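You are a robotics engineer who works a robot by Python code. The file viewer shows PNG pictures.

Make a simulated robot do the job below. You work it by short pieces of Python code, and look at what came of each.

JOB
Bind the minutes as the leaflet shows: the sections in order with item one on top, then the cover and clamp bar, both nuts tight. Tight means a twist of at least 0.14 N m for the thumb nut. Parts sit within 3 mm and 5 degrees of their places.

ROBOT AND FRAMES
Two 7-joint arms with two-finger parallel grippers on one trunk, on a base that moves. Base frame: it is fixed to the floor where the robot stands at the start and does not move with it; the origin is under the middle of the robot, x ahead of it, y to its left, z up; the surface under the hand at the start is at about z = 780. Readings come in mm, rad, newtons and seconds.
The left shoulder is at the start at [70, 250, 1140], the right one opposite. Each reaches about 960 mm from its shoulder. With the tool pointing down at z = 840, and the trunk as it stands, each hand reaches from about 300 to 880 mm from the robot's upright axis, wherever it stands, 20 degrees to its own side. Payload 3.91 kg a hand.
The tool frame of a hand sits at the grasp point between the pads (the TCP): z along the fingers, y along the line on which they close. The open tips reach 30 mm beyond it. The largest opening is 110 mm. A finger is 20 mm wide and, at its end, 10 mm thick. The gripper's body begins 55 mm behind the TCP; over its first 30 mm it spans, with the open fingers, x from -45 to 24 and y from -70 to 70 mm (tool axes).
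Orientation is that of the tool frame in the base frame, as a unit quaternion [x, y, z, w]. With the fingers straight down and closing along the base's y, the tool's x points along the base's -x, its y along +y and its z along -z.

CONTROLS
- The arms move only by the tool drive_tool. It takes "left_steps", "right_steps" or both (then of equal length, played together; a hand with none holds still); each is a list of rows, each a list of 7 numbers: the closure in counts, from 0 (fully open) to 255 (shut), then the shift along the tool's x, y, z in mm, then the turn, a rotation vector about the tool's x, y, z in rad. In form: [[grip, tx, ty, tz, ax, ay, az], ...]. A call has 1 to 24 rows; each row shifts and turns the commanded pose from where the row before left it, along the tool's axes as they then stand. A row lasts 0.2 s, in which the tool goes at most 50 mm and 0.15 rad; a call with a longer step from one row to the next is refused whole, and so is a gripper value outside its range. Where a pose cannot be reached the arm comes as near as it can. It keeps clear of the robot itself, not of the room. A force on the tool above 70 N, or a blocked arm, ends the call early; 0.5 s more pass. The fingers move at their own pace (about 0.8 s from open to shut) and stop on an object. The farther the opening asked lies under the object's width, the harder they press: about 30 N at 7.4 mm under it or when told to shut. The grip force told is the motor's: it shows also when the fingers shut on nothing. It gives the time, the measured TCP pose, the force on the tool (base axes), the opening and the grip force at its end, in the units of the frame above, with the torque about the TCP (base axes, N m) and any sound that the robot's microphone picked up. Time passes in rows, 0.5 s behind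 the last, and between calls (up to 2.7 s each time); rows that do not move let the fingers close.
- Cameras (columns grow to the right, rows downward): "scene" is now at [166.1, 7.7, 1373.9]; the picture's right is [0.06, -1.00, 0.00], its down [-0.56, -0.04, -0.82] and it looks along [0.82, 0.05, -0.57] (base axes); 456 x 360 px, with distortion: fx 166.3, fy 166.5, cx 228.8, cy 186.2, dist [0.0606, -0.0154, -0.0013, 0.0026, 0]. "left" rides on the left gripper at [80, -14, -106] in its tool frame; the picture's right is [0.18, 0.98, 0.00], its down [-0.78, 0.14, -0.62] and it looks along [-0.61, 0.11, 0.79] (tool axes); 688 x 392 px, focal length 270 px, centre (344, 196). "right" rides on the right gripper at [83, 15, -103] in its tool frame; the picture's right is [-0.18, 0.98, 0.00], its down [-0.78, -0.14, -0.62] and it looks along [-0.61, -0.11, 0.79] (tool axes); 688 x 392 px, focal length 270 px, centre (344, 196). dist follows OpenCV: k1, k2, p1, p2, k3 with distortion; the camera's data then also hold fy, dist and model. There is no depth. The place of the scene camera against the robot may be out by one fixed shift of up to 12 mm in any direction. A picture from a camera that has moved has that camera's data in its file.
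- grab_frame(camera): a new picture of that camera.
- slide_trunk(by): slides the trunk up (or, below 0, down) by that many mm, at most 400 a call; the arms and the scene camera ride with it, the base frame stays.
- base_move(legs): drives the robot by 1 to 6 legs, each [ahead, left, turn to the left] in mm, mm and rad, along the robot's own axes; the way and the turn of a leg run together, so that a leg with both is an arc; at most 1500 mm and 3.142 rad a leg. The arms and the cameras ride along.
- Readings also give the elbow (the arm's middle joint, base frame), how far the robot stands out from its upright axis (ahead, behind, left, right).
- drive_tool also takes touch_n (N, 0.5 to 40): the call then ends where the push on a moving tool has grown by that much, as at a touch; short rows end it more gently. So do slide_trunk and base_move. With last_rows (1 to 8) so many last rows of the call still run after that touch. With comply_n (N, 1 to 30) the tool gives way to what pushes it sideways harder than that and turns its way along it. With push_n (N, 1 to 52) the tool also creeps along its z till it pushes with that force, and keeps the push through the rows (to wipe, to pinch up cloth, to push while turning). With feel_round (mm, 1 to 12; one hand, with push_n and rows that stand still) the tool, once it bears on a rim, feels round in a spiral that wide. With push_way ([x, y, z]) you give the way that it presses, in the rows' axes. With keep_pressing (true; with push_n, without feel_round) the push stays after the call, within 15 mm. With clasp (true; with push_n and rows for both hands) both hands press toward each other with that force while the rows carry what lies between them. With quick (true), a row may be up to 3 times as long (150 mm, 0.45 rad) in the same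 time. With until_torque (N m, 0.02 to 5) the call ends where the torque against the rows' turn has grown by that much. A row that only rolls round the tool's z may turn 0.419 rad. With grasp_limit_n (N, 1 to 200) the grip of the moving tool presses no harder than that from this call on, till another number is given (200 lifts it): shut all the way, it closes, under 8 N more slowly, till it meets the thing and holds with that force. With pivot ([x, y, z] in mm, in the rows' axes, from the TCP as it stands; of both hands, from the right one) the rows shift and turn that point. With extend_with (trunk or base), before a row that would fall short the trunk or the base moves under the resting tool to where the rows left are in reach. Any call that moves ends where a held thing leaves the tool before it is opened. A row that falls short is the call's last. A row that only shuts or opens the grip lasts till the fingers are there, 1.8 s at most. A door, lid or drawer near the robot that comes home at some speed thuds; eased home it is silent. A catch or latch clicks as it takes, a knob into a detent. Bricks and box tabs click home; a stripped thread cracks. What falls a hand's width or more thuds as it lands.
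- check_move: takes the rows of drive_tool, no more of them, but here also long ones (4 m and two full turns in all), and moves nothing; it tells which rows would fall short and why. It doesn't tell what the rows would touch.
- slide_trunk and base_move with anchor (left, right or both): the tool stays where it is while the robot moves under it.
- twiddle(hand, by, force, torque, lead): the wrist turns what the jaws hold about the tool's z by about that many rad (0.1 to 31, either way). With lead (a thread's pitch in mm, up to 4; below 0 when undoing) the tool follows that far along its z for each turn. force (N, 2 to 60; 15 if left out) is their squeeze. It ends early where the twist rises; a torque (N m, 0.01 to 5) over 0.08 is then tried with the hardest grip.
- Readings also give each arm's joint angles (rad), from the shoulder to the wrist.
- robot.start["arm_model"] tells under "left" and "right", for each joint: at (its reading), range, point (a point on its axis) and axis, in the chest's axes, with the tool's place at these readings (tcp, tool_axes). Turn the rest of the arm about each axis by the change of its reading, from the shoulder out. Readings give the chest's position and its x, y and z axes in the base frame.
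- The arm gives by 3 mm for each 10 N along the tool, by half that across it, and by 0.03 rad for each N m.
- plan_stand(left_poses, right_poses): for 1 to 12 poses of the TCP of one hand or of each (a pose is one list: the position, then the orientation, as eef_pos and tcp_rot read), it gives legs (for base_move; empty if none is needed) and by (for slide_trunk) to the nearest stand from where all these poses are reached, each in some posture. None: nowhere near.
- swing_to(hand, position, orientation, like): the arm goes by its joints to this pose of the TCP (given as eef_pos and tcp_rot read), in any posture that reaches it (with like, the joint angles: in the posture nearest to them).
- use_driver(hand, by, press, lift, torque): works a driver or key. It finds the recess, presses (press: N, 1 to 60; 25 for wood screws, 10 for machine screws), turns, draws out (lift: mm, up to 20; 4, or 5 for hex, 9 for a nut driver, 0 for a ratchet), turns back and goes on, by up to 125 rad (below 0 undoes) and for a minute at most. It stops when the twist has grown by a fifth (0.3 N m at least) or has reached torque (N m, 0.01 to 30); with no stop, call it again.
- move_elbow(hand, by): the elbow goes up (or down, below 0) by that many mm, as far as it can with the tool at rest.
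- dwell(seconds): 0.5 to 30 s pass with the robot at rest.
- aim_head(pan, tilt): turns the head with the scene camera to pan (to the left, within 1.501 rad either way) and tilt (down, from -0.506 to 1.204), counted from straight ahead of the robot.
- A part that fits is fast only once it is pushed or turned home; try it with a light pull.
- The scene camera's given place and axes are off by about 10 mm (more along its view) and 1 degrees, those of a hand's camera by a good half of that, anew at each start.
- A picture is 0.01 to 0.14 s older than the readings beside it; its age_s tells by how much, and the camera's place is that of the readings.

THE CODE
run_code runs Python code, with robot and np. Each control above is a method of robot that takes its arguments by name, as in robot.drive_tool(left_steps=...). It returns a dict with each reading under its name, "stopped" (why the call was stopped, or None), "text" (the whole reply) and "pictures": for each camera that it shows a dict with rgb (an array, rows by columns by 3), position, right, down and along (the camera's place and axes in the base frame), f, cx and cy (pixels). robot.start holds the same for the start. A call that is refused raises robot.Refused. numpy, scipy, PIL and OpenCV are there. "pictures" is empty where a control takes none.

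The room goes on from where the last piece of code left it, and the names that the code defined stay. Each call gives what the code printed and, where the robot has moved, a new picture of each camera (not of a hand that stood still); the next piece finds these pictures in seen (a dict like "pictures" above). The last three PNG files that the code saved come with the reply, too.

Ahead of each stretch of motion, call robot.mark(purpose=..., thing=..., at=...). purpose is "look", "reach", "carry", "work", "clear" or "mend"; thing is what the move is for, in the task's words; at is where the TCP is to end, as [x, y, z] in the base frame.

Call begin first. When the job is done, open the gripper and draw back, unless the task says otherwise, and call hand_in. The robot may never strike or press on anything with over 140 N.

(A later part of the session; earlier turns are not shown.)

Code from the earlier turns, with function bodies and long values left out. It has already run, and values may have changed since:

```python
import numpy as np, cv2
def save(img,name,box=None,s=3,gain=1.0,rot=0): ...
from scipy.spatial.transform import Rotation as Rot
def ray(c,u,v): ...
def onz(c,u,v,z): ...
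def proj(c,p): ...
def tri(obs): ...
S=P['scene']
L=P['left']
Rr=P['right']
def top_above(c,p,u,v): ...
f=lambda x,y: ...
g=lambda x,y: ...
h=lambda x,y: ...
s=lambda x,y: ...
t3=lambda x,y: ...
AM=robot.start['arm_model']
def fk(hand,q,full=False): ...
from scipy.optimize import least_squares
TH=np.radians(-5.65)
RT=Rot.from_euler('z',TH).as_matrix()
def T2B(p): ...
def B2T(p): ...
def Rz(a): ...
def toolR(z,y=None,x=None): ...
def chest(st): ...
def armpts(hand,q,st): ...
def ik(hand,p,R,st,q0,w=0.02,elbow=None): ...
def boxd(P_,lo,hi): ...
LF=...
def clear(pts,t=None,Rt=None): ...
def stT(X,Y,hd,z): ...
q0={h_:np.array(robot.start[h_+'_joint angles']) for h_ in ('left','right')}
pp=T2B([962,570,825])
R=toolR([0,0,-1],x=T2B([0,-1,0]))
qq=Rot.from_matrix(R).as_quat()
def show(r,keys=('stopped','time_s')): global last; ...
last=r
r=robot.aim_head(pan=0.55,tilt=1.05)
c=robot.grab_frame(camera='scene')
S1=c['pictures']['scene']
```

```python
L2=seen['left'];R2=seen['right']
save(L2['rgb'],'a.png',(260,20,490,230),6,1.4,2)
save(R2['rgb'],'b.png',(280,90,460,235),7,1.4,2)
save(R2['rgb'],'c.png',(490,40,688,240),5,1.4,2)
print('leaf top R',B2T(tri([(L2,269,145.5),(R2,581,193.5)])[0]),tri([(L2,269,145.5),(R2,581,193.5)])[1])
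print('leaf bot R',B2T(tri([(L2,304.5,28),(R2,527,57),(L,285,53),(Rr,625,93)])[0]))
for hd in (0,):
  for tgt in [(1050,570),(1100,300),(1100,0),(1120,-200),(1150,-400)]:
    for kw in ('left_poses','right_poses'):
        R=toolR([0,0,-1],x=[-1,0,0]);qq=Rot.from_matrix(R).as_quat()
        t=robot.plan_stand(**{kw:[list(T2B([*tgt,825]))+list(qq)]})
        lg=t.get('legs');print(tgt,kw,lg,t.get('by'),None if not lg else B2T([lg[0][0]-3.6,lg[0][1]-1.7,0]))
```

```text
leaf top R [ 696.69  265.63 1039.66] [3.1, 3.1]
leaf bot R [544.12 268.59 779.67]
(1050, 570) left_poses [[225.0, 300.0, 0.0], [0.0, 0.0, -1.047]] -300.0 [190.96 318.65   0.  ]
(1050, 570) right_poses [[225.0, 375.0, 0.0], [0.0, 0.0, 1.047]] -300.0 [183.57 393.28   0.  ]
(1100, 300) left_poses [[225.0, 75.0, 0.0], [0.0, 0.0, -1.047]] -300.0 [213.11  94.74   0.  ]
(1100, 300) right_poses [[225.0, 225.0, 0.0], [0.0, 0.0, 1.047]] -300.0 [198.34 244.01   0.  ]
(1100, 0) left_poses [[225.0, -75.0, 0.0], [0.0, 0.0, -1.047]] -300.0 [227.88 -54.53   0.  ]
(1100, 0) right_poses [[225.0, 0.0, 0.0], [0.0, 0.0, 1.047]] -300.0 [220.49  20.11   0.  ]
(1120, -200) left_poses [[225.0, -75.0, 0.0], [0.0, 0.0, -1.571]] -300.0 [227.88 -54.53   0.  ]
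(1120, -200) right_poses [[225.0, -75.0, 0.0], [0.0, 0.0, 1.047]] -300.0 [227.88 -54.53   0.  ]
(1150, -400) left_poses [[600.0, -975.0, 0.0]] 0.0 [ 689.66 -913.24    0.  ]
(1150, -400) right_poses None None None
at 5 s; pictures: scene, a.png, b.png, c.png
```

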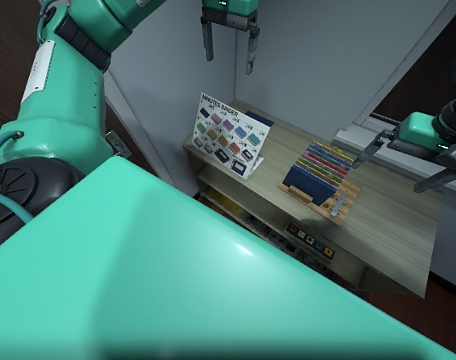

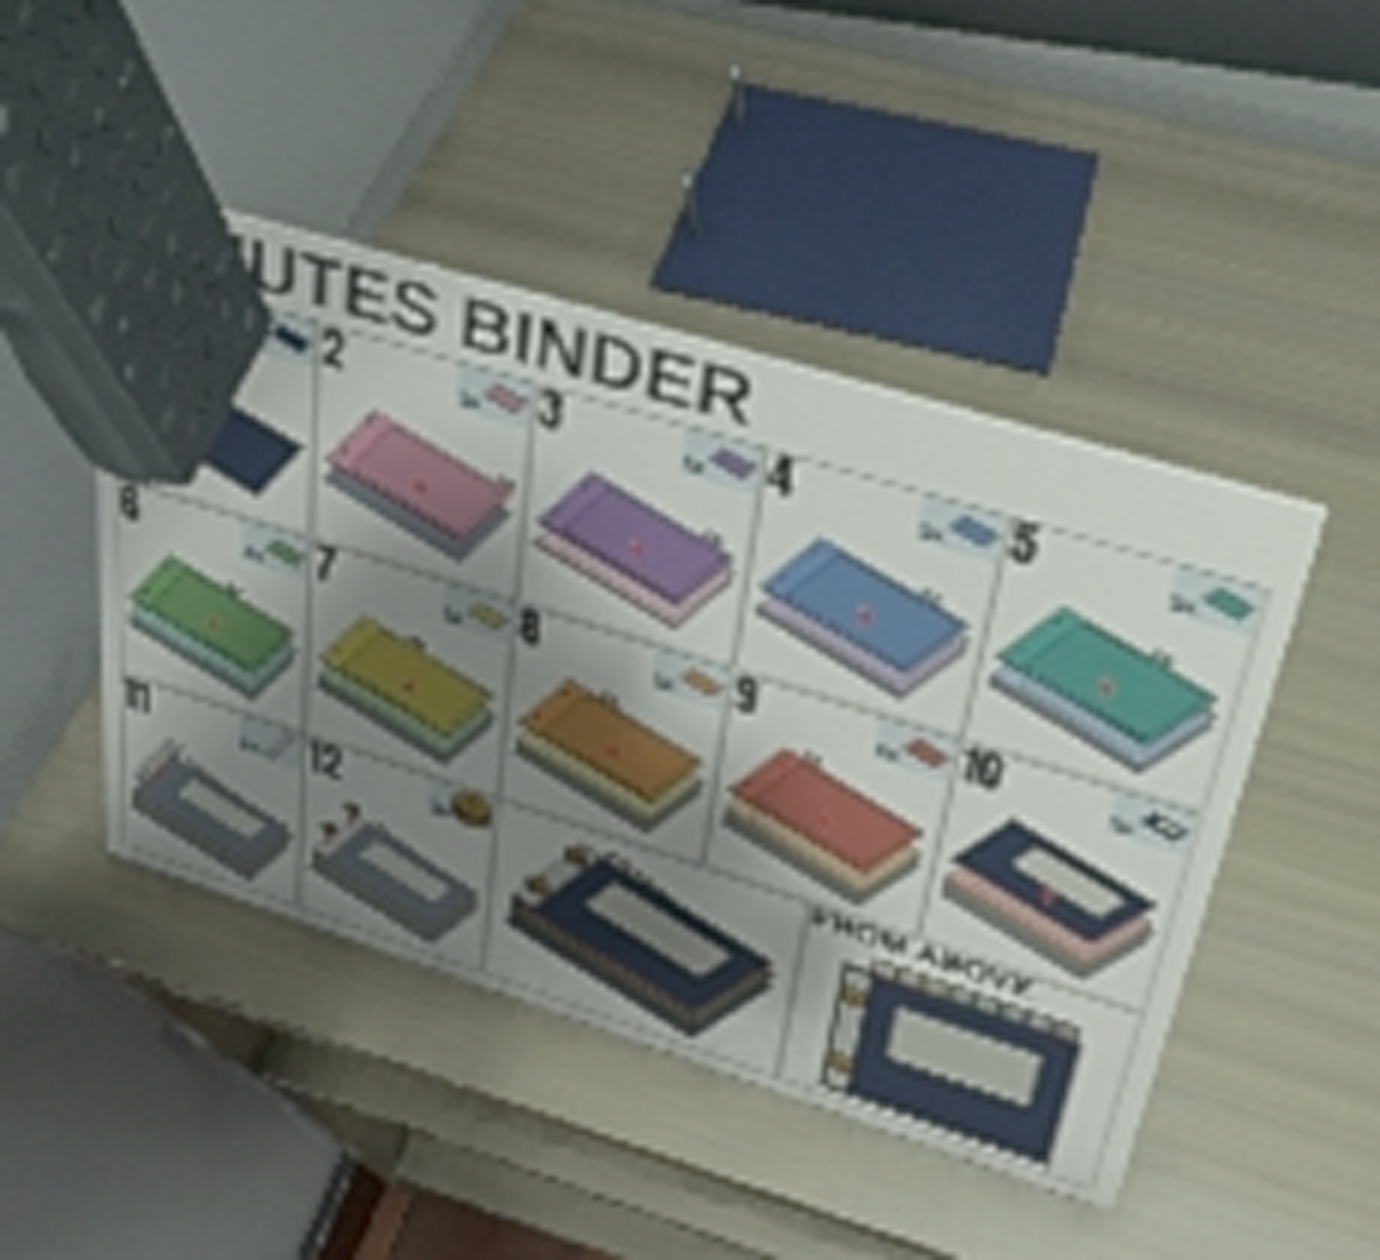

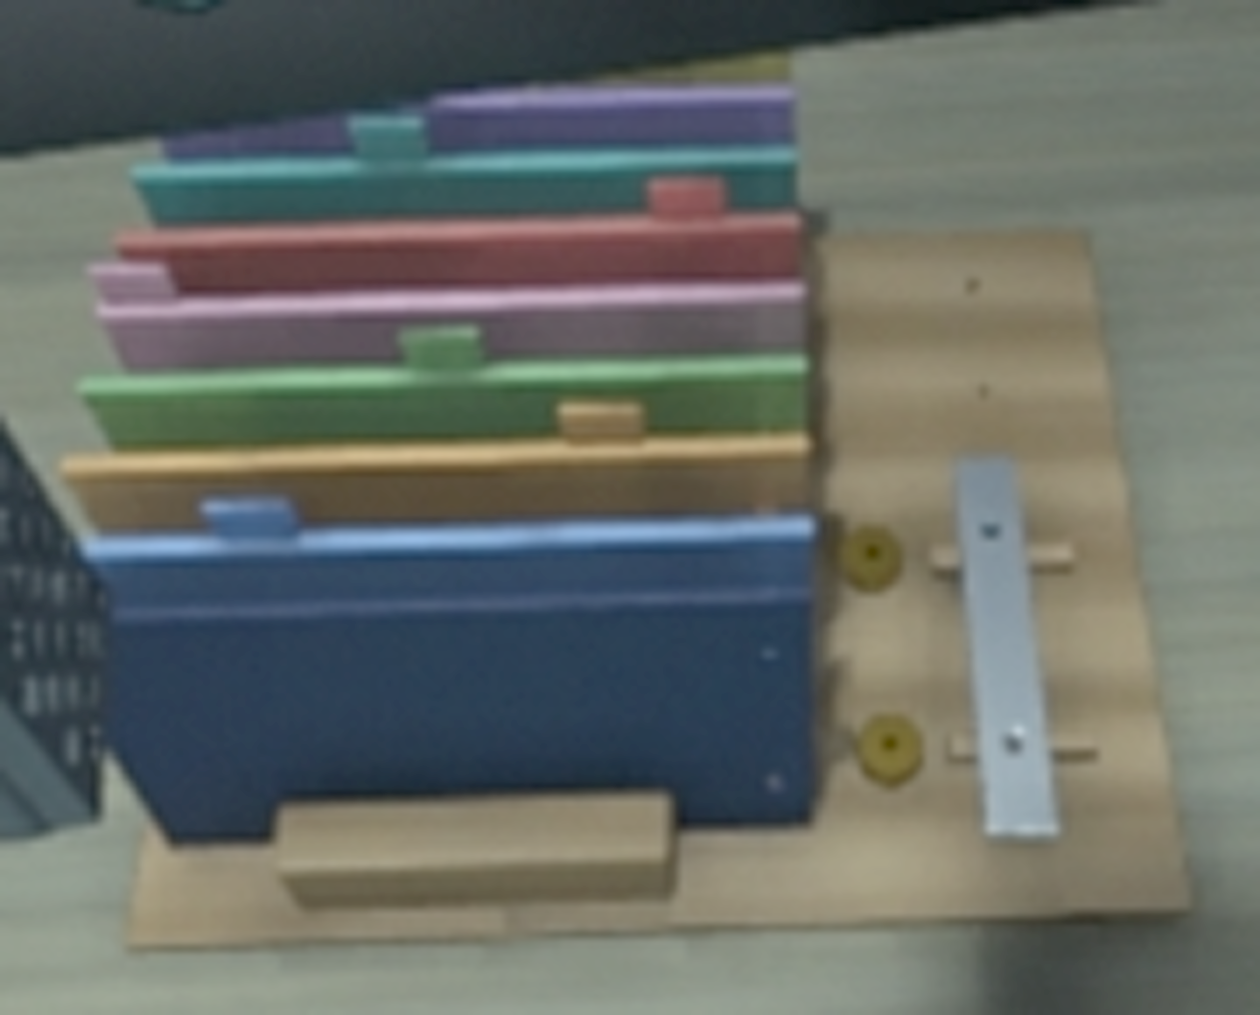

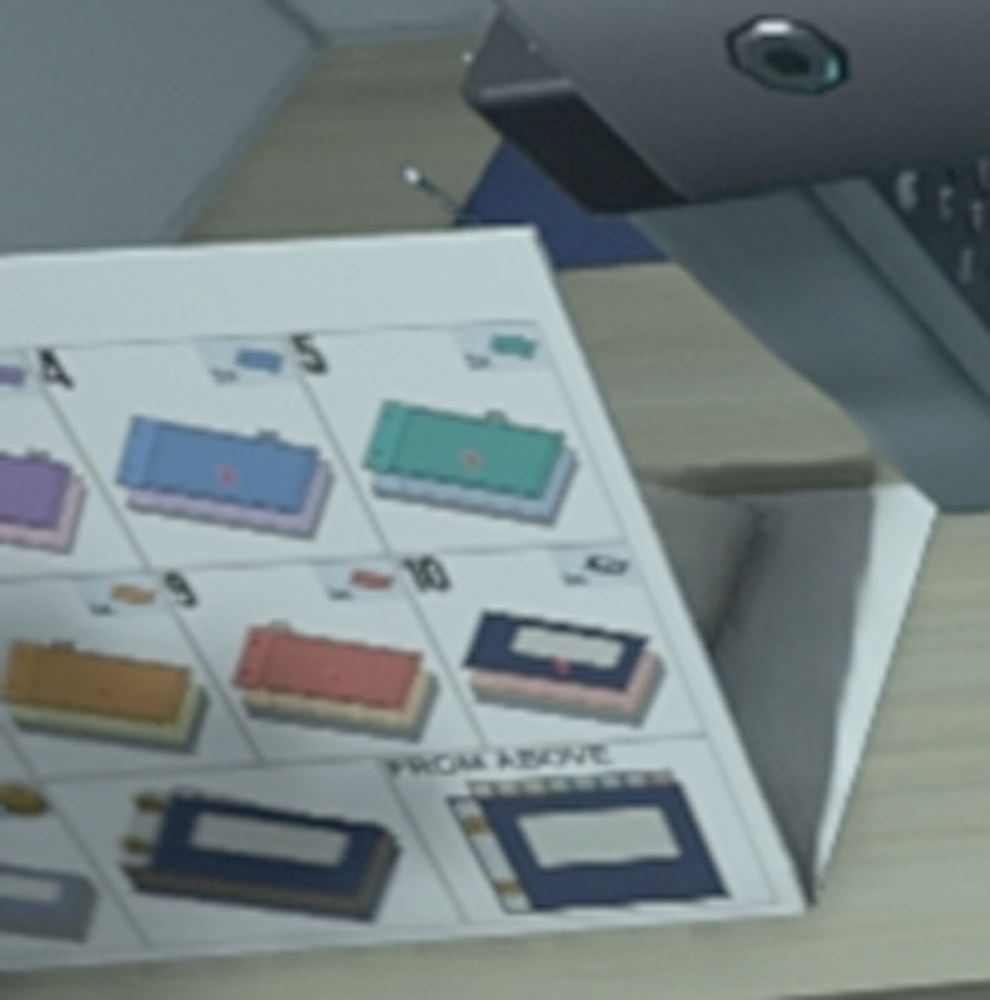

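```python
a_=lambda x,y:(490-x/6-.5,230-y/6-.5)
for n,(x,y) in dict(BL=(740,83),BR=(1098,153),FR=(1050,376),FL=(651,286),wallcorner=(522,8),wallL=(352,225)).items(): print(n,B2T(onz(L2,*a_(x,y),782)))
c_=lambda x,y:(688-x/5-.5,240-y/5-.5)
print('post far',B2T(tri([(L2,*a_(735,72)),(R2,*c_(467,58)),(Rr,*f(43,130))])[0]),'post near',B2T(tri([(L2,*a_(686,181)),(R2,*c_(410,175))])[0]))
LF=np.array([[544+(700-544)*s_,y_,780+(1042-780)*s_] for s_ in np.linspace(0,1,22) for y_ in np.linspace(265,695,30)]+[[x_,y_,z_] for x_ in (700,735) for y_ in np.linspace(290,690,20) for z_ in np.linspace(780,1000,12)])
def pose(hand,r=None):
    r=r or last
    return np.array(r[hand+'_eef_pos'],float),Rot.from_quat(r[hand+'_tcp_rot']).as_matrix()
def stand(r=None):
    r=r or last
    x,y,h=r['robot x, y, heading'];return (x,y,h,r['chest position'][2])
def track(hand,poses,st,q,n=6,verbose=True):
    p0,R0,_=armpts(hand,q,st)
    for p,R in poses:
        for s_ in np.linspace(0,1,n+1)[1:]:
            pi=p0+(p-p0)*s_;Ri=R0@Rot.from_rotvec(Rot.from_matrix(R0.T@R).as_rotvec()*s_).as_matrix()
            q,e,pts=ik(hand,pi,Ri,st,q,w=0.05)
        if verbose: print('  ',B2T(p).round(),'err %.0f'%e,q,'reach %.0f'%np.linalg.norm(pts[5]-pts[1]),'elbow',B2T(pts[3]).round(),clear(pts,p,R))
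        p0,R0=p,R
    return q
qL=np.array(last['left_joint angles'])
for s_ in [(200,110,-30,1380),(200,150,-35,1380),(200,180,-40,1380)]:
  for beta in (0,25):
    b=np.radians(beta);R=toolR(T2B([0,np.sin(b),-np.cos(b)]),x=T2B([0,1,0]));print(s_,beta)
    track('left',[(T2B([950,520,1080]),R),(T2B([962,570,900]),R),(T2B([962,570,822]),R)],stT(*s_),qL)
```

```text
BL [1019.93  577.31  782.  ]
BR [1025.19  370.22  782.  ]
FR [876.63 365.39 782.  ]
FL [873.11 575.92 782.  ]
wallcorner [1041.02  721.45  782.  ]
wallL [866.35 743.46 782.  ]
post far [989.51 561.04 840.19] post near [917.12 565.9  827.49]
(200, 110, -30, 1380) 0
   [ 950.  520. 1080.] err 0 [ 1.12  1.56 -1.41  1.4   1.62 -1.29 -1.21] reach 616 elbow [ 610.  625. 1373.] {'leaf': 195, 'rack': 419, 'table': 339, 'back': 50, 'lwall': 49}
   [962. 570. 900.] err 0 [ 0.86  1.32 -1.54  0.97  1.83 -0.94 -1.49] reach 700 elbow [ 659.  577. 1304.] {'leaf': 127, 'rack': 422, 'table': 159, 'back': 38, 'lwall': 62}
   [962. 570. 822.] err 0 [ 0.74  1.14 -1.52  0.71  1.95 -0.87 -1.63] reach 736 elbow [ 676.  536. 1245.] {'leaf': 78, 'rack': 412, 'table': 81, 'back': 38, 'lwall': 62}
(200, 110, -30, 1380) 25
   [ 950.  520. 1080.] err 0 [ 1.17  1.47 -1.47  1.49  1.18 -1.52 -0.96] reach 594 elbow [ 636.  606. 1359.] {'leaf': 187, 'rack': 386, 'table': 328, 'back': 50, 'lwall': 69}
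   [962. 570. 900.] err 0 [ 0.92  1.26 -1.59  1.09  1.24 -1.1  -1.01] reach 680 elbow [ 674.  559. 1295.] {'leaf': 121, 'rack': 357, 'table': 148, 'back': 38, 'lwall': 113}
   [962. 570. 822.] err 0 [ 0.81  1.1  -1.6   0.84  1.3  -0.97 -1.06] reach 719 elbow [ 689.  519. 1243.] {'leaf': 76, 'rack': 341, 'table': 70, 'back': 38, 'lwall': 113}
(200, 150, -35, 1380) 0
   [ 950.  520. 1080.] err 0 [ 1.14  1.66 -1.48  1.49  1.64 -1.24 -1.14] reach 594 elbow [ 624.  649. 1389.] {'leaf': 195, 'rack': 419, 'table': 339, 'back': 50, 'lwall': 25}
   [962. 570. 900.] err 0 [ 0.89  1.42 -1.67  1.09  1.89 -0.85 -1.4 ] reach 679 elbow [ 680.  600. 1329.] {'leaf': 144, 'rack': 422, 'table': 159, 'back': 38, 'lwall': 62}
   [962. 570. 822.] err 0 [ 0.75  1.25 -1.67  0.87  2.04 -0.76 -1.53] reach 716 elbow [ 699.  563. 1273.] {'leaf': 100, 'rack': 419, 'table': 81, 'back': 38, 'lwall': 62}
(200, 150, -35, 1380) 25
   [ 950.  520. 1080.] err 0 [ 1.15  1.55 -1.48  1.57  1.22 -1.51 -0.88] reach 575 elbow [ 654.  627. 1372.] {'leaf': 187, 'rack': 386, 'table': 328, 'back': 50, 'lwall': 47}
   [962. 570. 900.] err 0 [ 0.9   1.34 -1.64  1.19  1.27 -1.08 -0.91] reach 661 elbow [ 695.  581. 1312.] {'leaf': 135, 'rack': 357, 'table': 148, 'back': 38, 'lwall': 94}
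   [962. 570. 822.] err 0 [ 0.79  1.18 -1.66  0.96  1.33 -0.95 -0.94] reach 701 elbow [ 711.  543. 1261.] {'leaf': 94, 'rack': 341, 'table': 70, 'back': 38, 'lwall': 113}
(200, 180, -40, 1380) 0
   [ 950.  520. 1080.] err 0 [ 1.17  1.76 -1.55  1.55  1.65 -1.2  -1.09] reach 577 elbow [ 634.  662. 1402.] {'leaf': 195, 'rack': 419, 'table': 339, 'back': 50, 'lwall': 13}
   [962. 570. 900.] err 0 [ 0.96  1.5  -1.83  1.17  1.95 -0.77 -1.36] reach 664 elbow [ 701.  608. 1350.] {'leaf': 147, 'rack': 422, 'table': 159, 'back': 38, 'lwall': 62}
   [962. 570. 822.] err 0 [ 0.8   1.33 -1.84  0.96  2.17 -0.66 -1.51] reach 701 elbow [ 725.  569. 1297.] {'leaf': 119, 'rack': 420, 'table': 81, 'back': 38, 'lwall': 62}
(200, 180, -40, 1380) 25
   [ 950.  520. 1080.] err 0 [ 1.13  1.65 -1.5   1.62  1.25 -1.48 -0.82] reach 559 elbow [ 668.  638. 1387.] {'leaf': 187, 'rack': 386, 'table': 328, 'back': 50, 'lwall': 36}
   [962. 570. 900.] err 0 [ 0.9   1.43 -1.7   1.26  1.31 -1.04 -0.83] reach 647 elbow [ 716.  589. 1331.] {'leaf': 147, 'rack': 357, 'table': 148, 'back': 38, 'lwall': 86}
   [962. 570. 822.] err 0 [ 0.78  1.26 -1.74  1.04  1.37 -0.9  -0.85] reach 687 elbow [ 733.  550. 1279.] {'leaf': 111, 'rack': 341, 'table': 70, 'back': 38, 'lwall': 113}
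at 5 s; pictures: none, as the robot has not moved
```

```python
def leg_to(X,Y,hd):
    x,y,h,_=stand();t=stT(X,Y,hd,0)
    th=t[2]-h;d=Rz(-h)@np.array([t[0]-x,t[1]-y,0])
    v=Rz(-th/2)@d/np.sinc(th/2/np.pi)
    return [float(v[0]),float(v[1]),float(th)]
def rep(r,hands=('left','right')):
    global last
    last=r
    st=stand(r)
    print('t',r['time_s'],'stopped',r['stopped'],'stand',B2T([st[0],st[1],0])[:2].round(),round(np.degrees(st[2]-TH),1),st[3])
    for h in hands:
        p,R=pose(h,r);q=np.array(r[h+'_joint angles'])
        print(h,'pT',B2T(p),'xT',B2T(R[:,0]).round(3).tolist(),'zT',B2T(R[:,2]).round(3).tolist(),'F',B2T(r[h+'_force']),'M',B2T(r[h+'_ft_torque']),'w',r[h+'_grip_width'],'gf',r[h+'_finger_force'])
        print('   q',q,'elbow',B2T(r[h+'_elbow']).round(),clear(armpts(h,q,st)[2],p,R))
    ex=[l for l in r['text'].split('\n') if not any(l.startswith(k) for k in ('left_','right_','time_s','trunk travel','robot x','stands out','chest','head pan'))]
    if ex: print(ex)
lg=leg_to(198,80,-30);print(lg)
robot.mark(purpose='reach',thing='binder back with the posts',at=[1000,470,900])
rep(robot.base_move(legs=[lg]))
```

```text
[182.3676278288113, 124.84984857810802, -0.6202098783359784]
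t 7.5 stopped None stand [196.  81.] -29.0 1381.3
left pT [ 825.41   75.13 1366.6 ] xT [-0.873, 0.487, 0.001] zT [-0.002, -0.002, -1.0] F [-0.37  0.67 -0.6 ] M [ 0.    0.   -0.01] w 110.3 gf 0.1
   q [ 1.6   0.91 -1.13  1.8   1.7  -2.01  0.92] elbow [ 755.  402. 1397.] {'leaf': 283, 'rack': 425, 'table': 537, 'back': 188, 'lwall': 269}
right pT [ 541.32 -282.28 1281.9 ] xT [-0.871, 0.49, 0.0] zT [0.0, 0.0, -1.0] F [ 0.57  0.36 -0.2 ] M [0.01 0.02 0.02] w 109.9 gf 0.0
   q [ 1.34  0.64 -1.03  2.08 -1.55  2.01 -1.75] elbow [ 310. -524. 1314.] {'leaf': 580, 'rack': 389, 'table': 502, 'back': 472, 'lwall': 846}
at 7 s; pictures: scene, right, left
```

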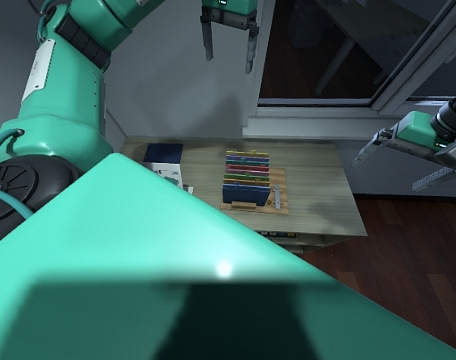

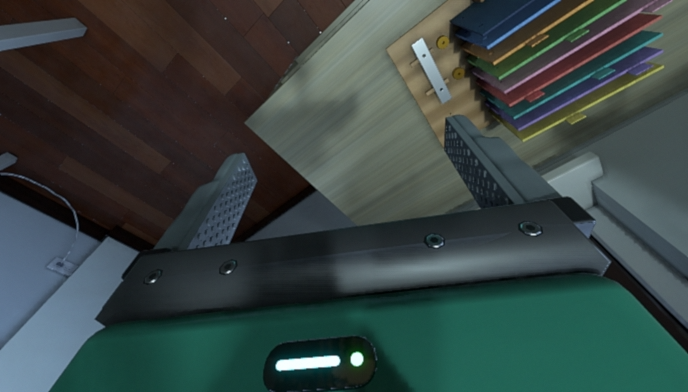

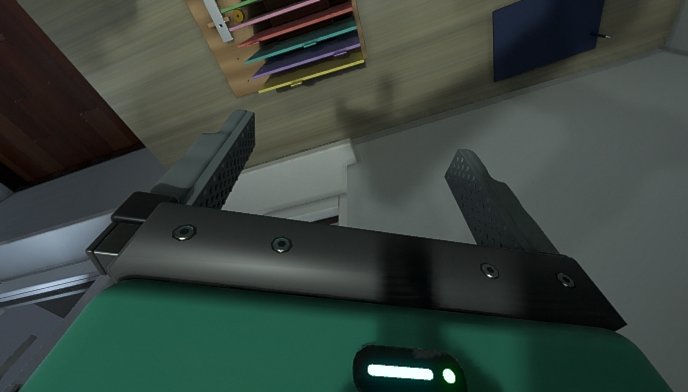

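```python
L3=seen['left'];R3=seen['right']
from scipy.spatial.transform import Slerp
from scipy.ndimage import gaussian_filter1d
def mkposes(p0,R0,way,v=45,w=0.135,blend=25,ease=(1,1)):
    """dense path through way=[(p,R)...], corners rounded, sampled into rows"""
    ps=[np.array(p0,float)]+[np.array(a[0],float) for a in way];Rs=[R0]+[a[1] for a in way]
    Pd=[ps[0]];Qd=[Rot.from_matrix(R0).as_quat()]
    for i in range(len(way)):
        rv=Rot.from_matrix(Rs[i].T@Rs[i+1]).as_rotvec()
        Lc=max(np.linalg.norm(ps[i+1]-ps[i]),np.linalg.norm(rv)*v/w);n=max(2,int(Lc))
        s=np.arange(1,n+1)/n
        Pd+=list(ps[i]+(ps[i+1]-ps[i])*s[:,None])
        for q in (Rot.from_matrix(Rs[i])*Rot.from_rotvec(s[:,None]*rv)).as_quat():
            Qd.append(q if q@Qd[-1]>0 else -q)
    X=np.c_[np.array(Pd),np.array(Qd)]
    if len(way)>1 and blend>0:
        k=min(len(X)-1,int(4*blend))
        Y=np.r_[2*X[0]-X[k:0:-1],X,2*X[-1]-X[-2:-k-2:-1]]
        Y=gaussian_filter1d(Y,blend/2,axis=0,mode='nearest',truncate=min(4,2*k/blend))[k:-k];Y[0]=X[0];Y[-1]=X[-1];X=Y
    Rd=Rot.from_quat(X[:,3:])
    c=np.r_[0,np.cumsum(np.maximum(np.linalg.norm(np.diff(X[:,:3],axis=0),axis=1)/v,(Rd[:-1].inv()*Rd[1:]).magnitude()/w)+1e-9)]
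    n=1
    while True:
        wt=np.ones(n)
        if n>2:
            if ease[0]: wt[0]=.5
            if ease[1]: wt[-1]=.4
        if n>5 and ease[1]: wt[-2]=.75
        if wt.sum()>=c[-1]: break
        n+=1
    tt=np.minimum(np.cumsum(wt)/wt.sum()*c[-1],c[-1])
    pp_=np.c_[[np.interp(tt,c,X[:,j]) for j in range(3)]].T
    return list(zip(pp_,Slerp(c,Rd)(tt).as_matrix()))
def torows(p,R,poses,grip):
    rows=[];n=len(poses)
    for i,(p1,R1) in enumerate(poses):
        g=grip(i,n) if callable(grip) else grip
        rows.append([float(g)]+[float(x) for x in R.T@(p1-p)]+[float(x) for x in Rot.from_matrix(R.T@R1).as_rotvec()]);p,R=p1,R1
    return rows
def W2G(w): return float(np.clip(255*(1-w/110),0,255))
GR={'left':0,'right':0}
def plan(hand,way,grip=None,**kw):
    p,R=pose(hand);g=GR[hand] if grip is None else grip
    return torows(p,R,mkposes(p,R,way,**kw),g)
def run(hand,rows,check=True,quiet=False,**kw):
    global last
    for i in range(0,len(rows),24):
        part=rows[i:i+24]
        r=robot.drive_tool(**{hand+'_steps':part},**kw);last=r;GR[hand]=part[-1][0]
        if r['stopped']: break
    if not quiet: rep(r,(hand,))
    return r
def chk(hand,rows): print(len(rows),'rows:',robot.check_move(**{hand+'_steps':rows[:24]})['text'])
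for n,(u,v) in dict(BR=(494,81),FR=(493,11),BL=(596,48),post=(601,35),wall=(669,47),sill=(352,140),sill2=(357,163)).items(): print(n,B2T(onz(L3,u,v,782)))
b=np.radians(25);Rf=toolR(T2B([0,np.sin(b),-np.cos(b)]),x=T2B([0,1,0]))
rows=plan('left',[(T2B([925,400,1130]),toolR(T2B([0,.3,-.95]),x=T2B([-.2,1,0]))),(T2B([946,555,935]),Rf)],blend=80)
chk('left',rows)
r=run('left',rows)
```

```text
BR [1039.35  386.14  782.  ]
FR [889.89 384.61 782.  ]
BL [1039.43  605.37  782.  ]
post [1014.1   610.31  782.  ]
wall [1091.01  761.28  782.  ]
sill [1075.87   10.9   782.  ]
sill2 [1151.36    1.97  782.  ]
17 rows: every row is in reach
t 11.9 stopped None stand [195.  81.] -29.0 1379.2
left pT [945.97 555.83 936.2 ] xT [0.002, 0.907, 0.42] zT [-0.001, 0.42, -0.907] F [0.4  0.04 0.  ] M [0.01 0.01 0.05] w 110.3 gf 0.2
   q [ 1.11  1.35 -1.77  1.21  1.26 -1.12 -1.  ] elbow [ 650.  554. 1328.] {'leaf': 131, 'rack': 357, 'table': 184, 'back': 53, 'lwall': 118}
["left joints allow a turn about the tool's z of: [1.92, -4.014]"]
at 12 s; pictures: scene, left
```

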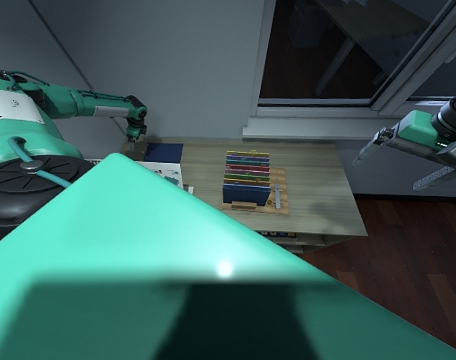

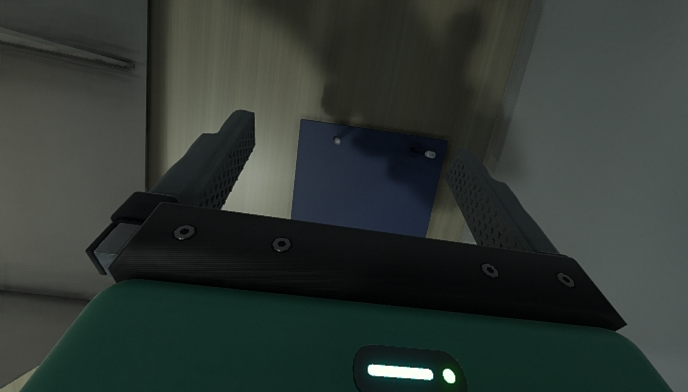

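```python
L4=seen['left'];rL4=last
save(L4['rgb'],'a.png',(280,100,470,200),7,2.0)
save(L3['rgb'],'b.png',(470,0,688,110),6,1.8)
save(L3['rgb'],'c.png',(180,0,400,200),5,1.6)
```

```text
at 12 s; pictures: a.png, b.png, c.png
```

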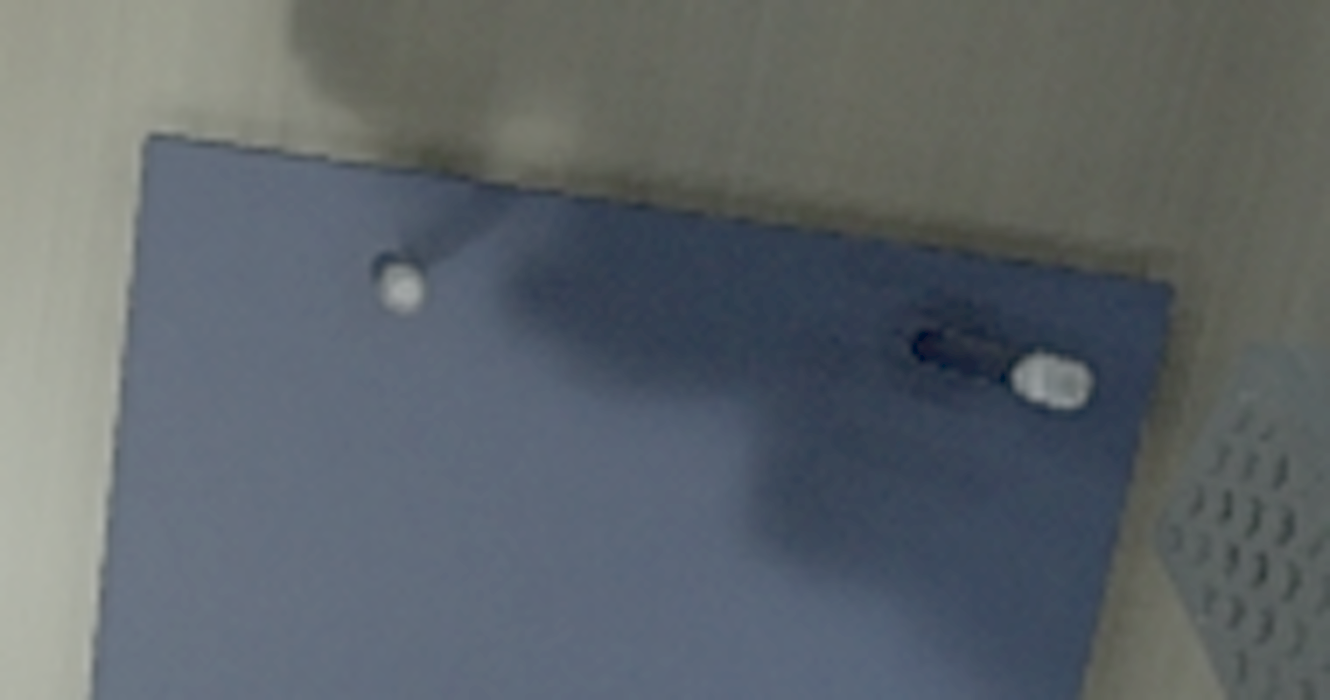

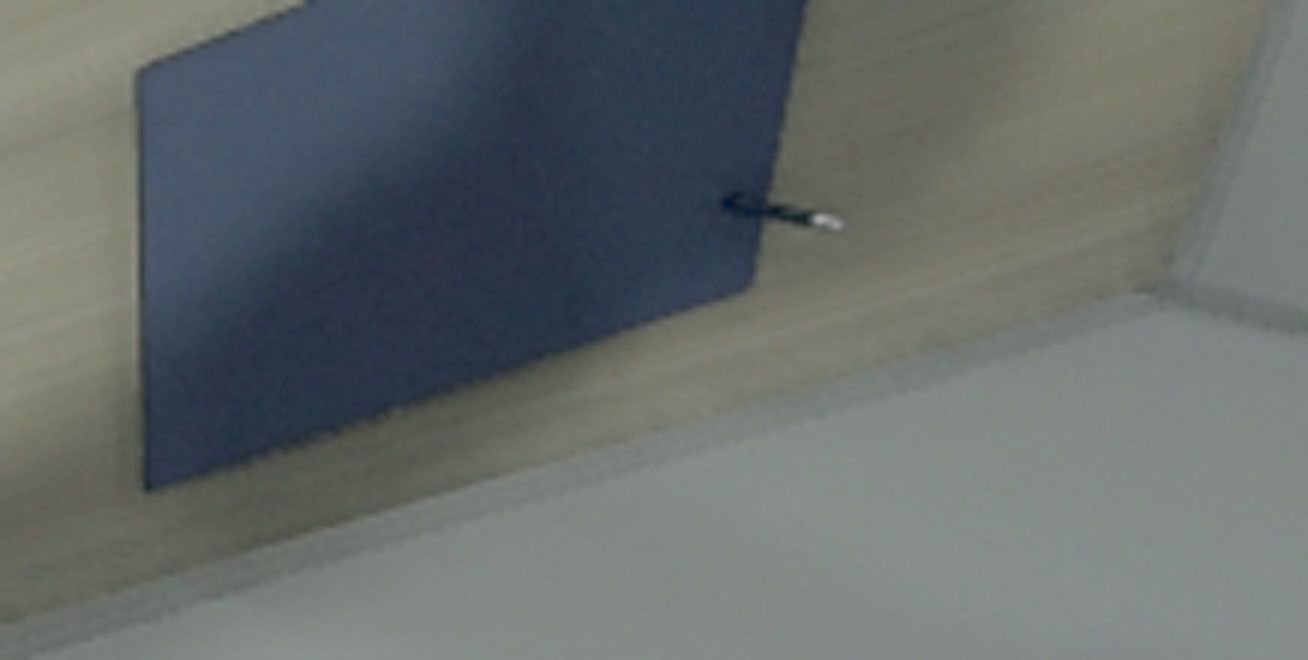

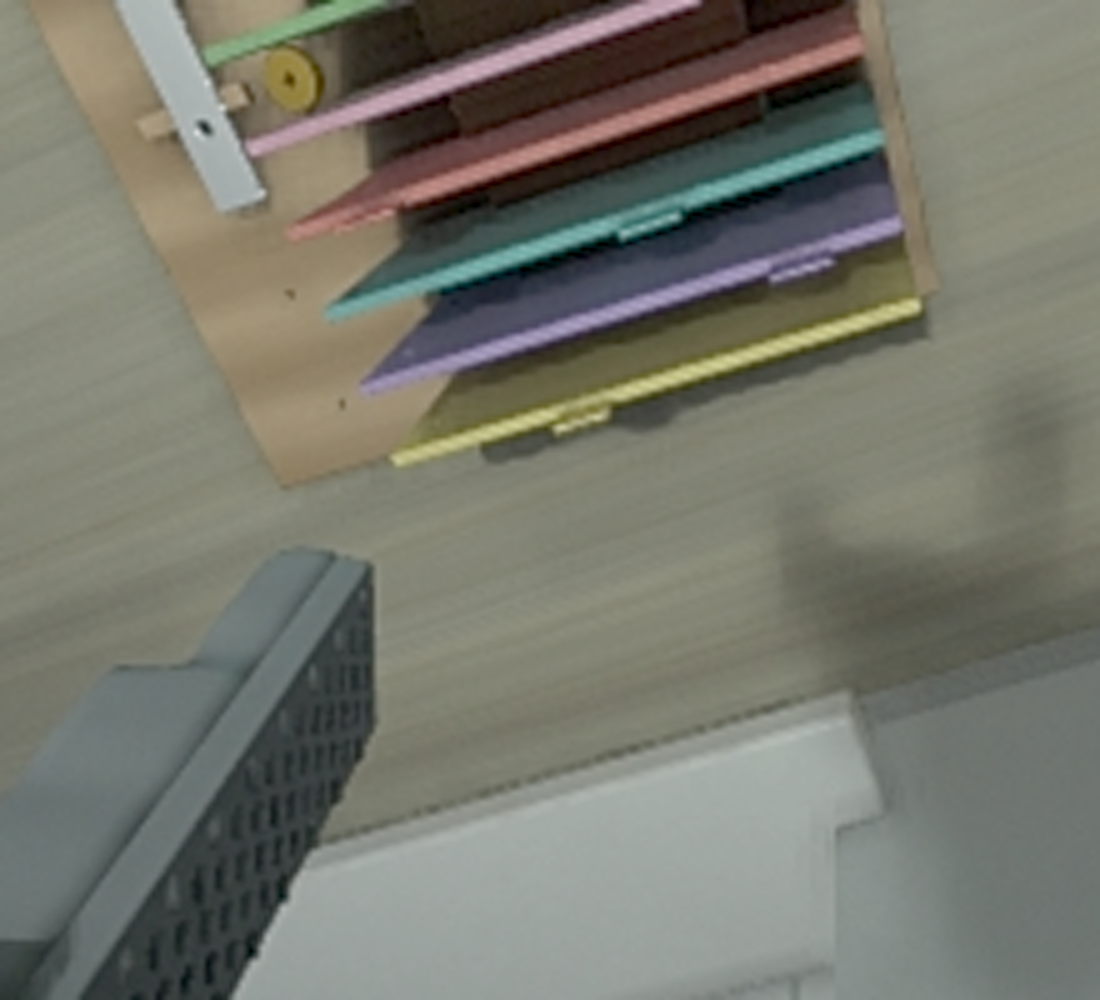

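```python
def crop(box,s,rot=0):
    if rot: return lambda x,y:(box[2]-x/s-.5,box[3]-y/s-.5)
    return lambda x,y:(box[0]+x/s-.5,box[1]+y/s-.5)
l4=crop((280,100,470,200),7);l3b=crop((470,0,688,110),6);l3c=crop((180,0,400,200),5);r2b=crop((280,90,460,235),7,2);lb=crop((230,40,560,260),4,2)
for c,hn in ((L,'left'),(L2,'left'),(L3,'left'),(L4,'left'),(Rr,'right'),(R2,'right'),(R3,'right')): c['hand']=hn
OBS={
'bBL':[(L2,*a_(740,83)),(L3,*l3b(752,285)),(L4,*l4(1173,288)),(Rr,*f(148,186))],
'bFL':[(L2,*a_(651,286)),(L4,*l4(147,134))],
'bBR':[(L2,*a_(1098,153)),(L3,*l3b(147,491))],
'bFR':[(L2,*a_(1050,376)),(L3,*l3b(137,73))],
'pFf':[(L3,*l3b(733,203)),(L4,*l4(930,347)),(Rr,*f(135,215))],
'pFt':[(L2,*a_(735,70)),(L3,*l3b(838,224)),(L4,*l4(1066,383)),(Rr,*f(43,130)),(R2,*c_(467,58))],
'pNt':[(L2,*a_(686,179)),(L4,*l4(403,288)),(R2,*c_(410,175))],
'lfTR':[(L2,*a_(1327,510)),(R2,*c_(535,227))],
'lfBR':[(L2,*a_(1110,1207)),(R2,*c_(806,912)),(L,*lb(1097,830)),(Rr,*f(258,983))],
'lfBL':[(L2,*a_(107,853)),(L,*lb(157,515))],
'trFR':[(Rr,*g(1123,460)),(R2,*r2b(1190,908))],
'trBR':[(R2,*r2b(1088,230)),(L3,*l3c(284,488))],
'trFL':[(R2,*r2b(127,945)),(L,*h(175,765))],
'nut2':[(Rr,*g(790,135)),(R2,*r2b(872,552)),(L3,*l3c(290,79))],
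'nut1':[(Rr,*g(810,298)),(R2,*r2b(889,743))],
'bh2':[(Rr,*g(908,110)),(R2,*r2b(991,531)),(L3,*l3c(204,127))],
'bh1':[(Rr,*g(937,293)),(R2,*r2b(1015,741))],
'k1':[(R2,*r2b(972,285)),(L3,*l3c(342,404))],
'k2':[(R2,*r2b(983,390)),(L3,*l3c(290,294))],
'tFR':[(Rr,14,119),(R2,123,77),(R3,245,123)],
}
CAL={'left':np.zeros(6),'right':np.zeros(6)}
def cc(c,cal=None):
    d=(cal or CAL)[c['hand']]
    R0=np.c_[c['right'],c['down'],c['along']];U,_,Vt=np.linalg.svd(R0);R0=U@Vt
    R=R0@Rot.from_rotvec(d[3:]).as_matrix()
    o=dict(c);o.update(position=np.array(c['position'])+R0@d[:3],right=R[:,0],down=R[:,1],along=R[:,2]);return o
def ba(OBS,extra=None,verbose=True):
    names=list(OBS);X0=np.concatenate([CAL['left'],CAL['right']]+[tri([(cc(c),u,v) for c,u,v in OBS[n]])[0] for n in names])
    def res(X):
        cal={'left':X[:6],'right':X[6:12]};e=[X[:3]/5,X[3:6]/.01,X[6:9]/5,X[9:12]/.01];cache={}
        for i,n in enumerate(names):
            for c,u,v in OBS[n]:
                if id(c) not in cache: cache[id(c)]=cc(c,cal)
                e.append((proj(cache[id(c)],X[12+3*i:15+3*i])-[u,v])/.5)
        if extra: e.append(extra(cal,{n:X[12+3*i:15+3*i] for i,n in enumerate(names)}))
        return np.concatenate(e)
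    s=least_squares(res,X0,loss='soft_l1',x_scale='jac')
    pts={n:s.x[12+3*i:15+3*i] for i,n in enumerate(names)};cal={'left':s.x[:6],'right':s.x[6:12]}
    if verbose:
        sd=np.sqrt(np.diag(np.linalg.inv(s.jac.T@s.jac)))
        for j,k in enumerate(cal): print(k,cal[k][:3],np.degrees(cal[k][3:]),'sd',sd[6*j:6*j+3],np.degrees(sd[6*j+3:6*j+6]))
        for n in names: print(n,B2T(pts[n]),[round(float(np.linalg.norm(proj(cc(c,cal),pts[n])-[u,v])),1) for c,u,v in OBS[n]])
    return cal,pts
cal,PT=ba(OBS)
print('uncal',B2T(top_above(L4,onz(L4,*l4(930,347),782),*l4(1066,383))),B2T(onz(L4,*l4(930,347),782)),B2T(onz(L4,*l4(393,273),782)))
save(L4['rgb'],'a.png',(190,95,290,195),10,2.0)
save(L4['rgb'],'b.png',(430,135,530,235),10,2.0)
```

```text
left [-5.52  9.01  7.56] [-1.11 -0.33 -0.48] sd [2.61 3.79 5.53] [0.16 0.26 0.07]
right [-0.06 15.27  4.82] [ 0.48 -0.17  0.36] sd [1.95 4.05 5.67] [0.14 0.15 0.13]
bBL [1052.33  578.77  784.37] [0.6, 0.4, 0.1, 0.2]
bFL [902.18 574.92 785.58] [0.3, 0.1]
bBR [1058.13  366.5   785.23] [0.6, 0.3]
bFR [908.59 362.24 783.77] [0.0, 0.0]
pFf [1017.94  564.52  786.44] [0.4, 0.2, 0.2]
pFt [1017.49  564.58  838.75] [0.6, 0.4, 0.1, 0.2, 0.2]
pNt [938.11 562.38 833.02] [0.7, 0.1, 0.5]
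lfTR [ 714.18  261.98 1045.3 ] [0.3, 0.3]
lfBR [563.33 266.08 783.93] [0.4, 0.4, 0.2, 0.2]
lfBL [570.72 681.9  789.04] [0.1, 0.1]
trFR [ 616.57 -233.3   782.54] [0.1, 0.1]
trBR [ 888.93 -247.47  790.66] [0.2, 0.1]
trFL [633.92 105.8  784.24] [0.1, 0.1]
nut2 [ 741.42 -143.22  804.9 ] [0.1, 0.3, 0.1]
nut1 [ 672.6  -141.67  802.11] [0.1, 0.2]
bh2 [ 744.29 -184.95  810.16] [0.1, 0.1, 0.0]
bh1 [ 668.22 -181.83  805.88] [0.1, 0.2]
k1 [ 862.24 -196.    795.08] [0.1, 0.1]
k2 [ 812.47 -192.99  795.1 ] [0.2, 0.1]
tFR [ 528.19 -579.68  774.53] [0.5, 0.5, 0.4]
uncal [1025.69  579.74  835.51] [1025.74  580.81  782.  ] [943.71 578.68 782.  ]
at 12 s; pictures: a.png, b.png
```

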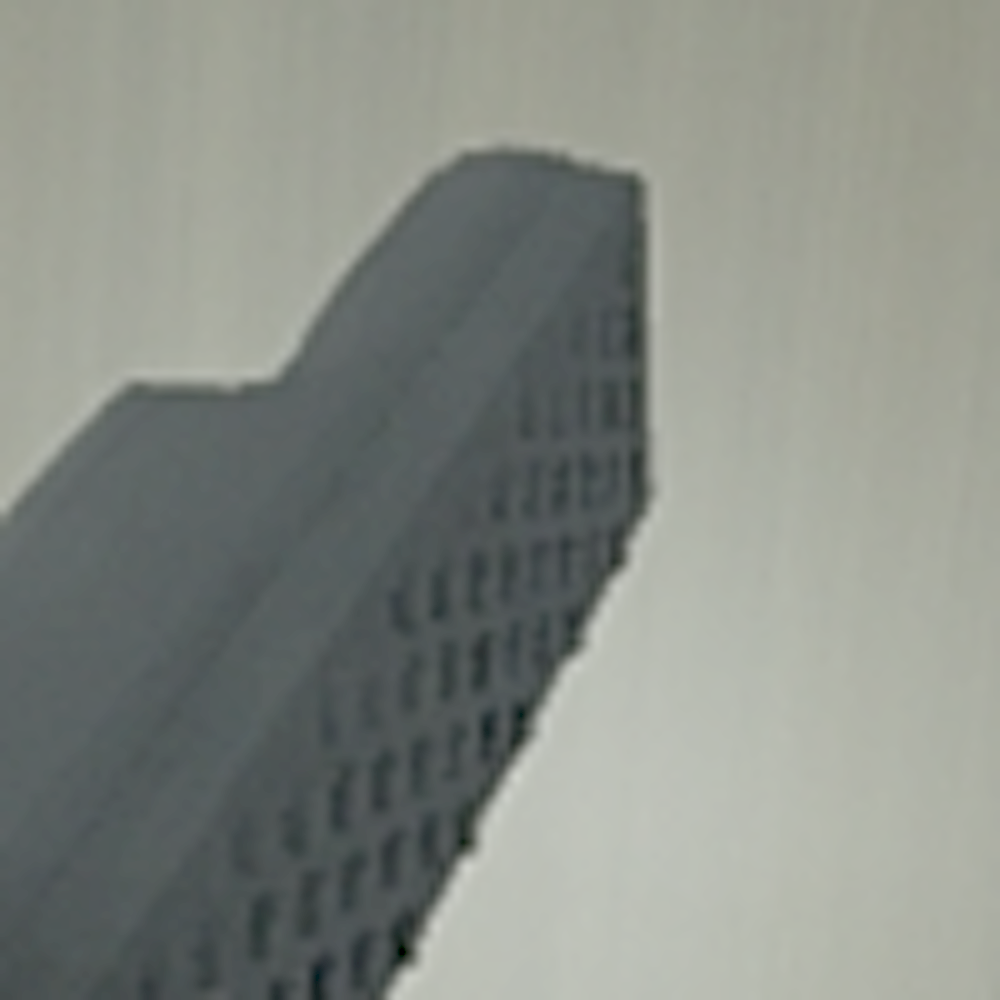

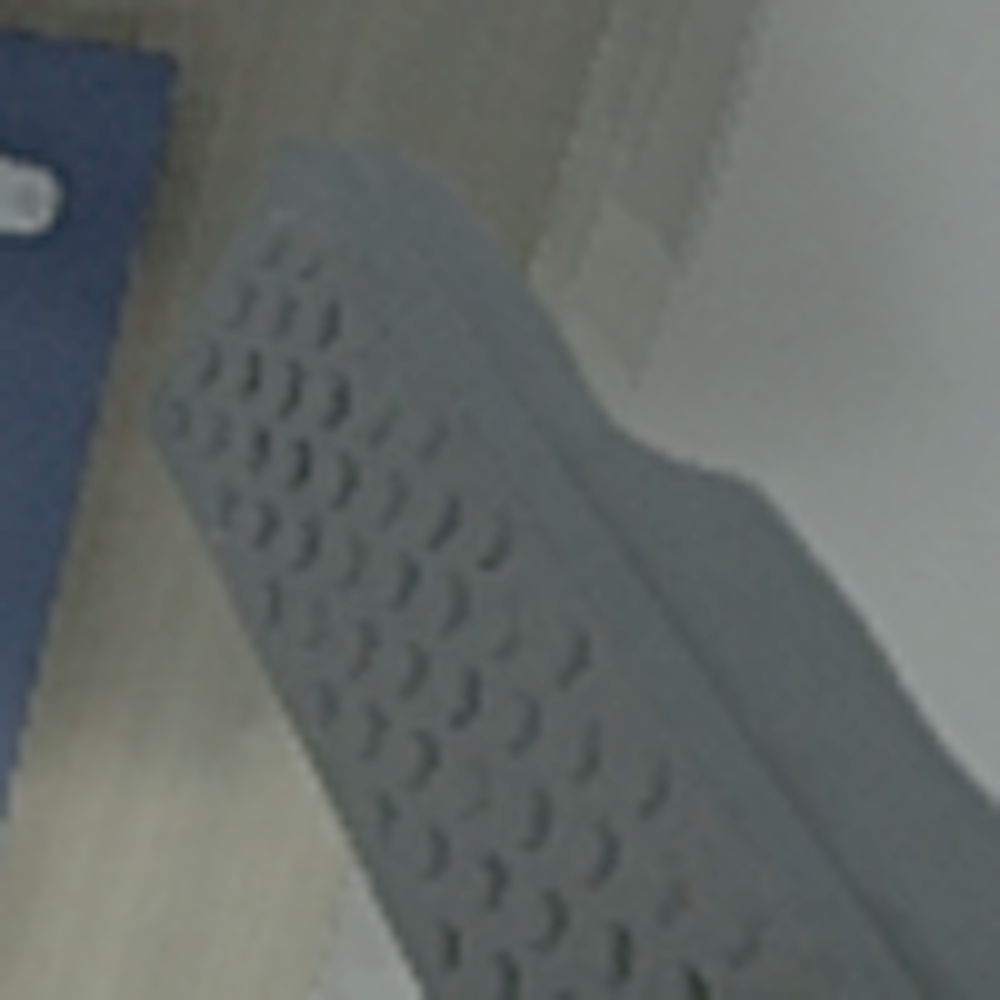

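```python
def mount(c,r,hand):
    p,R=pose(hand,r)
    return dict(position=R.T@(c['position']-p),right=R.T@c['right'],down=R.T@c['down'],along=R.T@c['along'],f=c['f'],cx=c['cx'],cy=c['cy'],hand=hand)
MT={'left':mount(L4,rL4,'left'),'right':mount(Rr,robot.start,'right')}
print(MT)
ta=crop((190,95,290,195),10);tb=crop((430,135,530,235),10)
FT={'left':[((10,-55,30),ta(644,176)),((-10,-55,30),ta(652,495)),((10,55,30),tb(283,143)),((-10,55,30),tb(150,403))]}
for p_,uv in FT['left']: print(p_,np.array(uv),proj(MT['left'],p_),proj(cc(MT['left'],cal),p_))
save(R3['rgb'],'a.png',(190,135,290,235),10,1.5)
save(R2['rgb'],'b.png',(425,100,525,200),10,1.5)
```

```text
{'left': {'position': array([  79.66,  -16.17, -105.68]), 'right': array([ 0.18,  0.98, -0.  ]), 'down': array([-0.78,  0.14, -0.62]), 'along': array([-0.61,  0.11,  0.79]), 'f': 269.9, 'cx': 344.0, 'cy': 196.0, 'hand': 'left'}, 'right': {'position': array([  83.04,   16.23, -102.73]), 'right': array([-0.18,  0.98,  0.  ]), 'down': array([-0.78, -0.14, -0.62]), 'along': array([-0.61, -0.11,  0.79]), 'f': 269.9, 'cx': 344.0, 'cy': 196.0, 'hand': 'right'}}
(10, -55, 30) [253.9 112.1] [249.19 130.85] [256.72 103.18]
(-10, -55, 30) [254.7 144. ] [250.35 162.57] [257.42 138.53]
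(10, 55, 30) [457.8 148.8] [442.62 162.43] [460.29 139.87]
(-10, 55, 30) [444.5 174.8] [429.85 189.59] [445.22 169.76]
at 12 s; pictures: a.png, b.png
```

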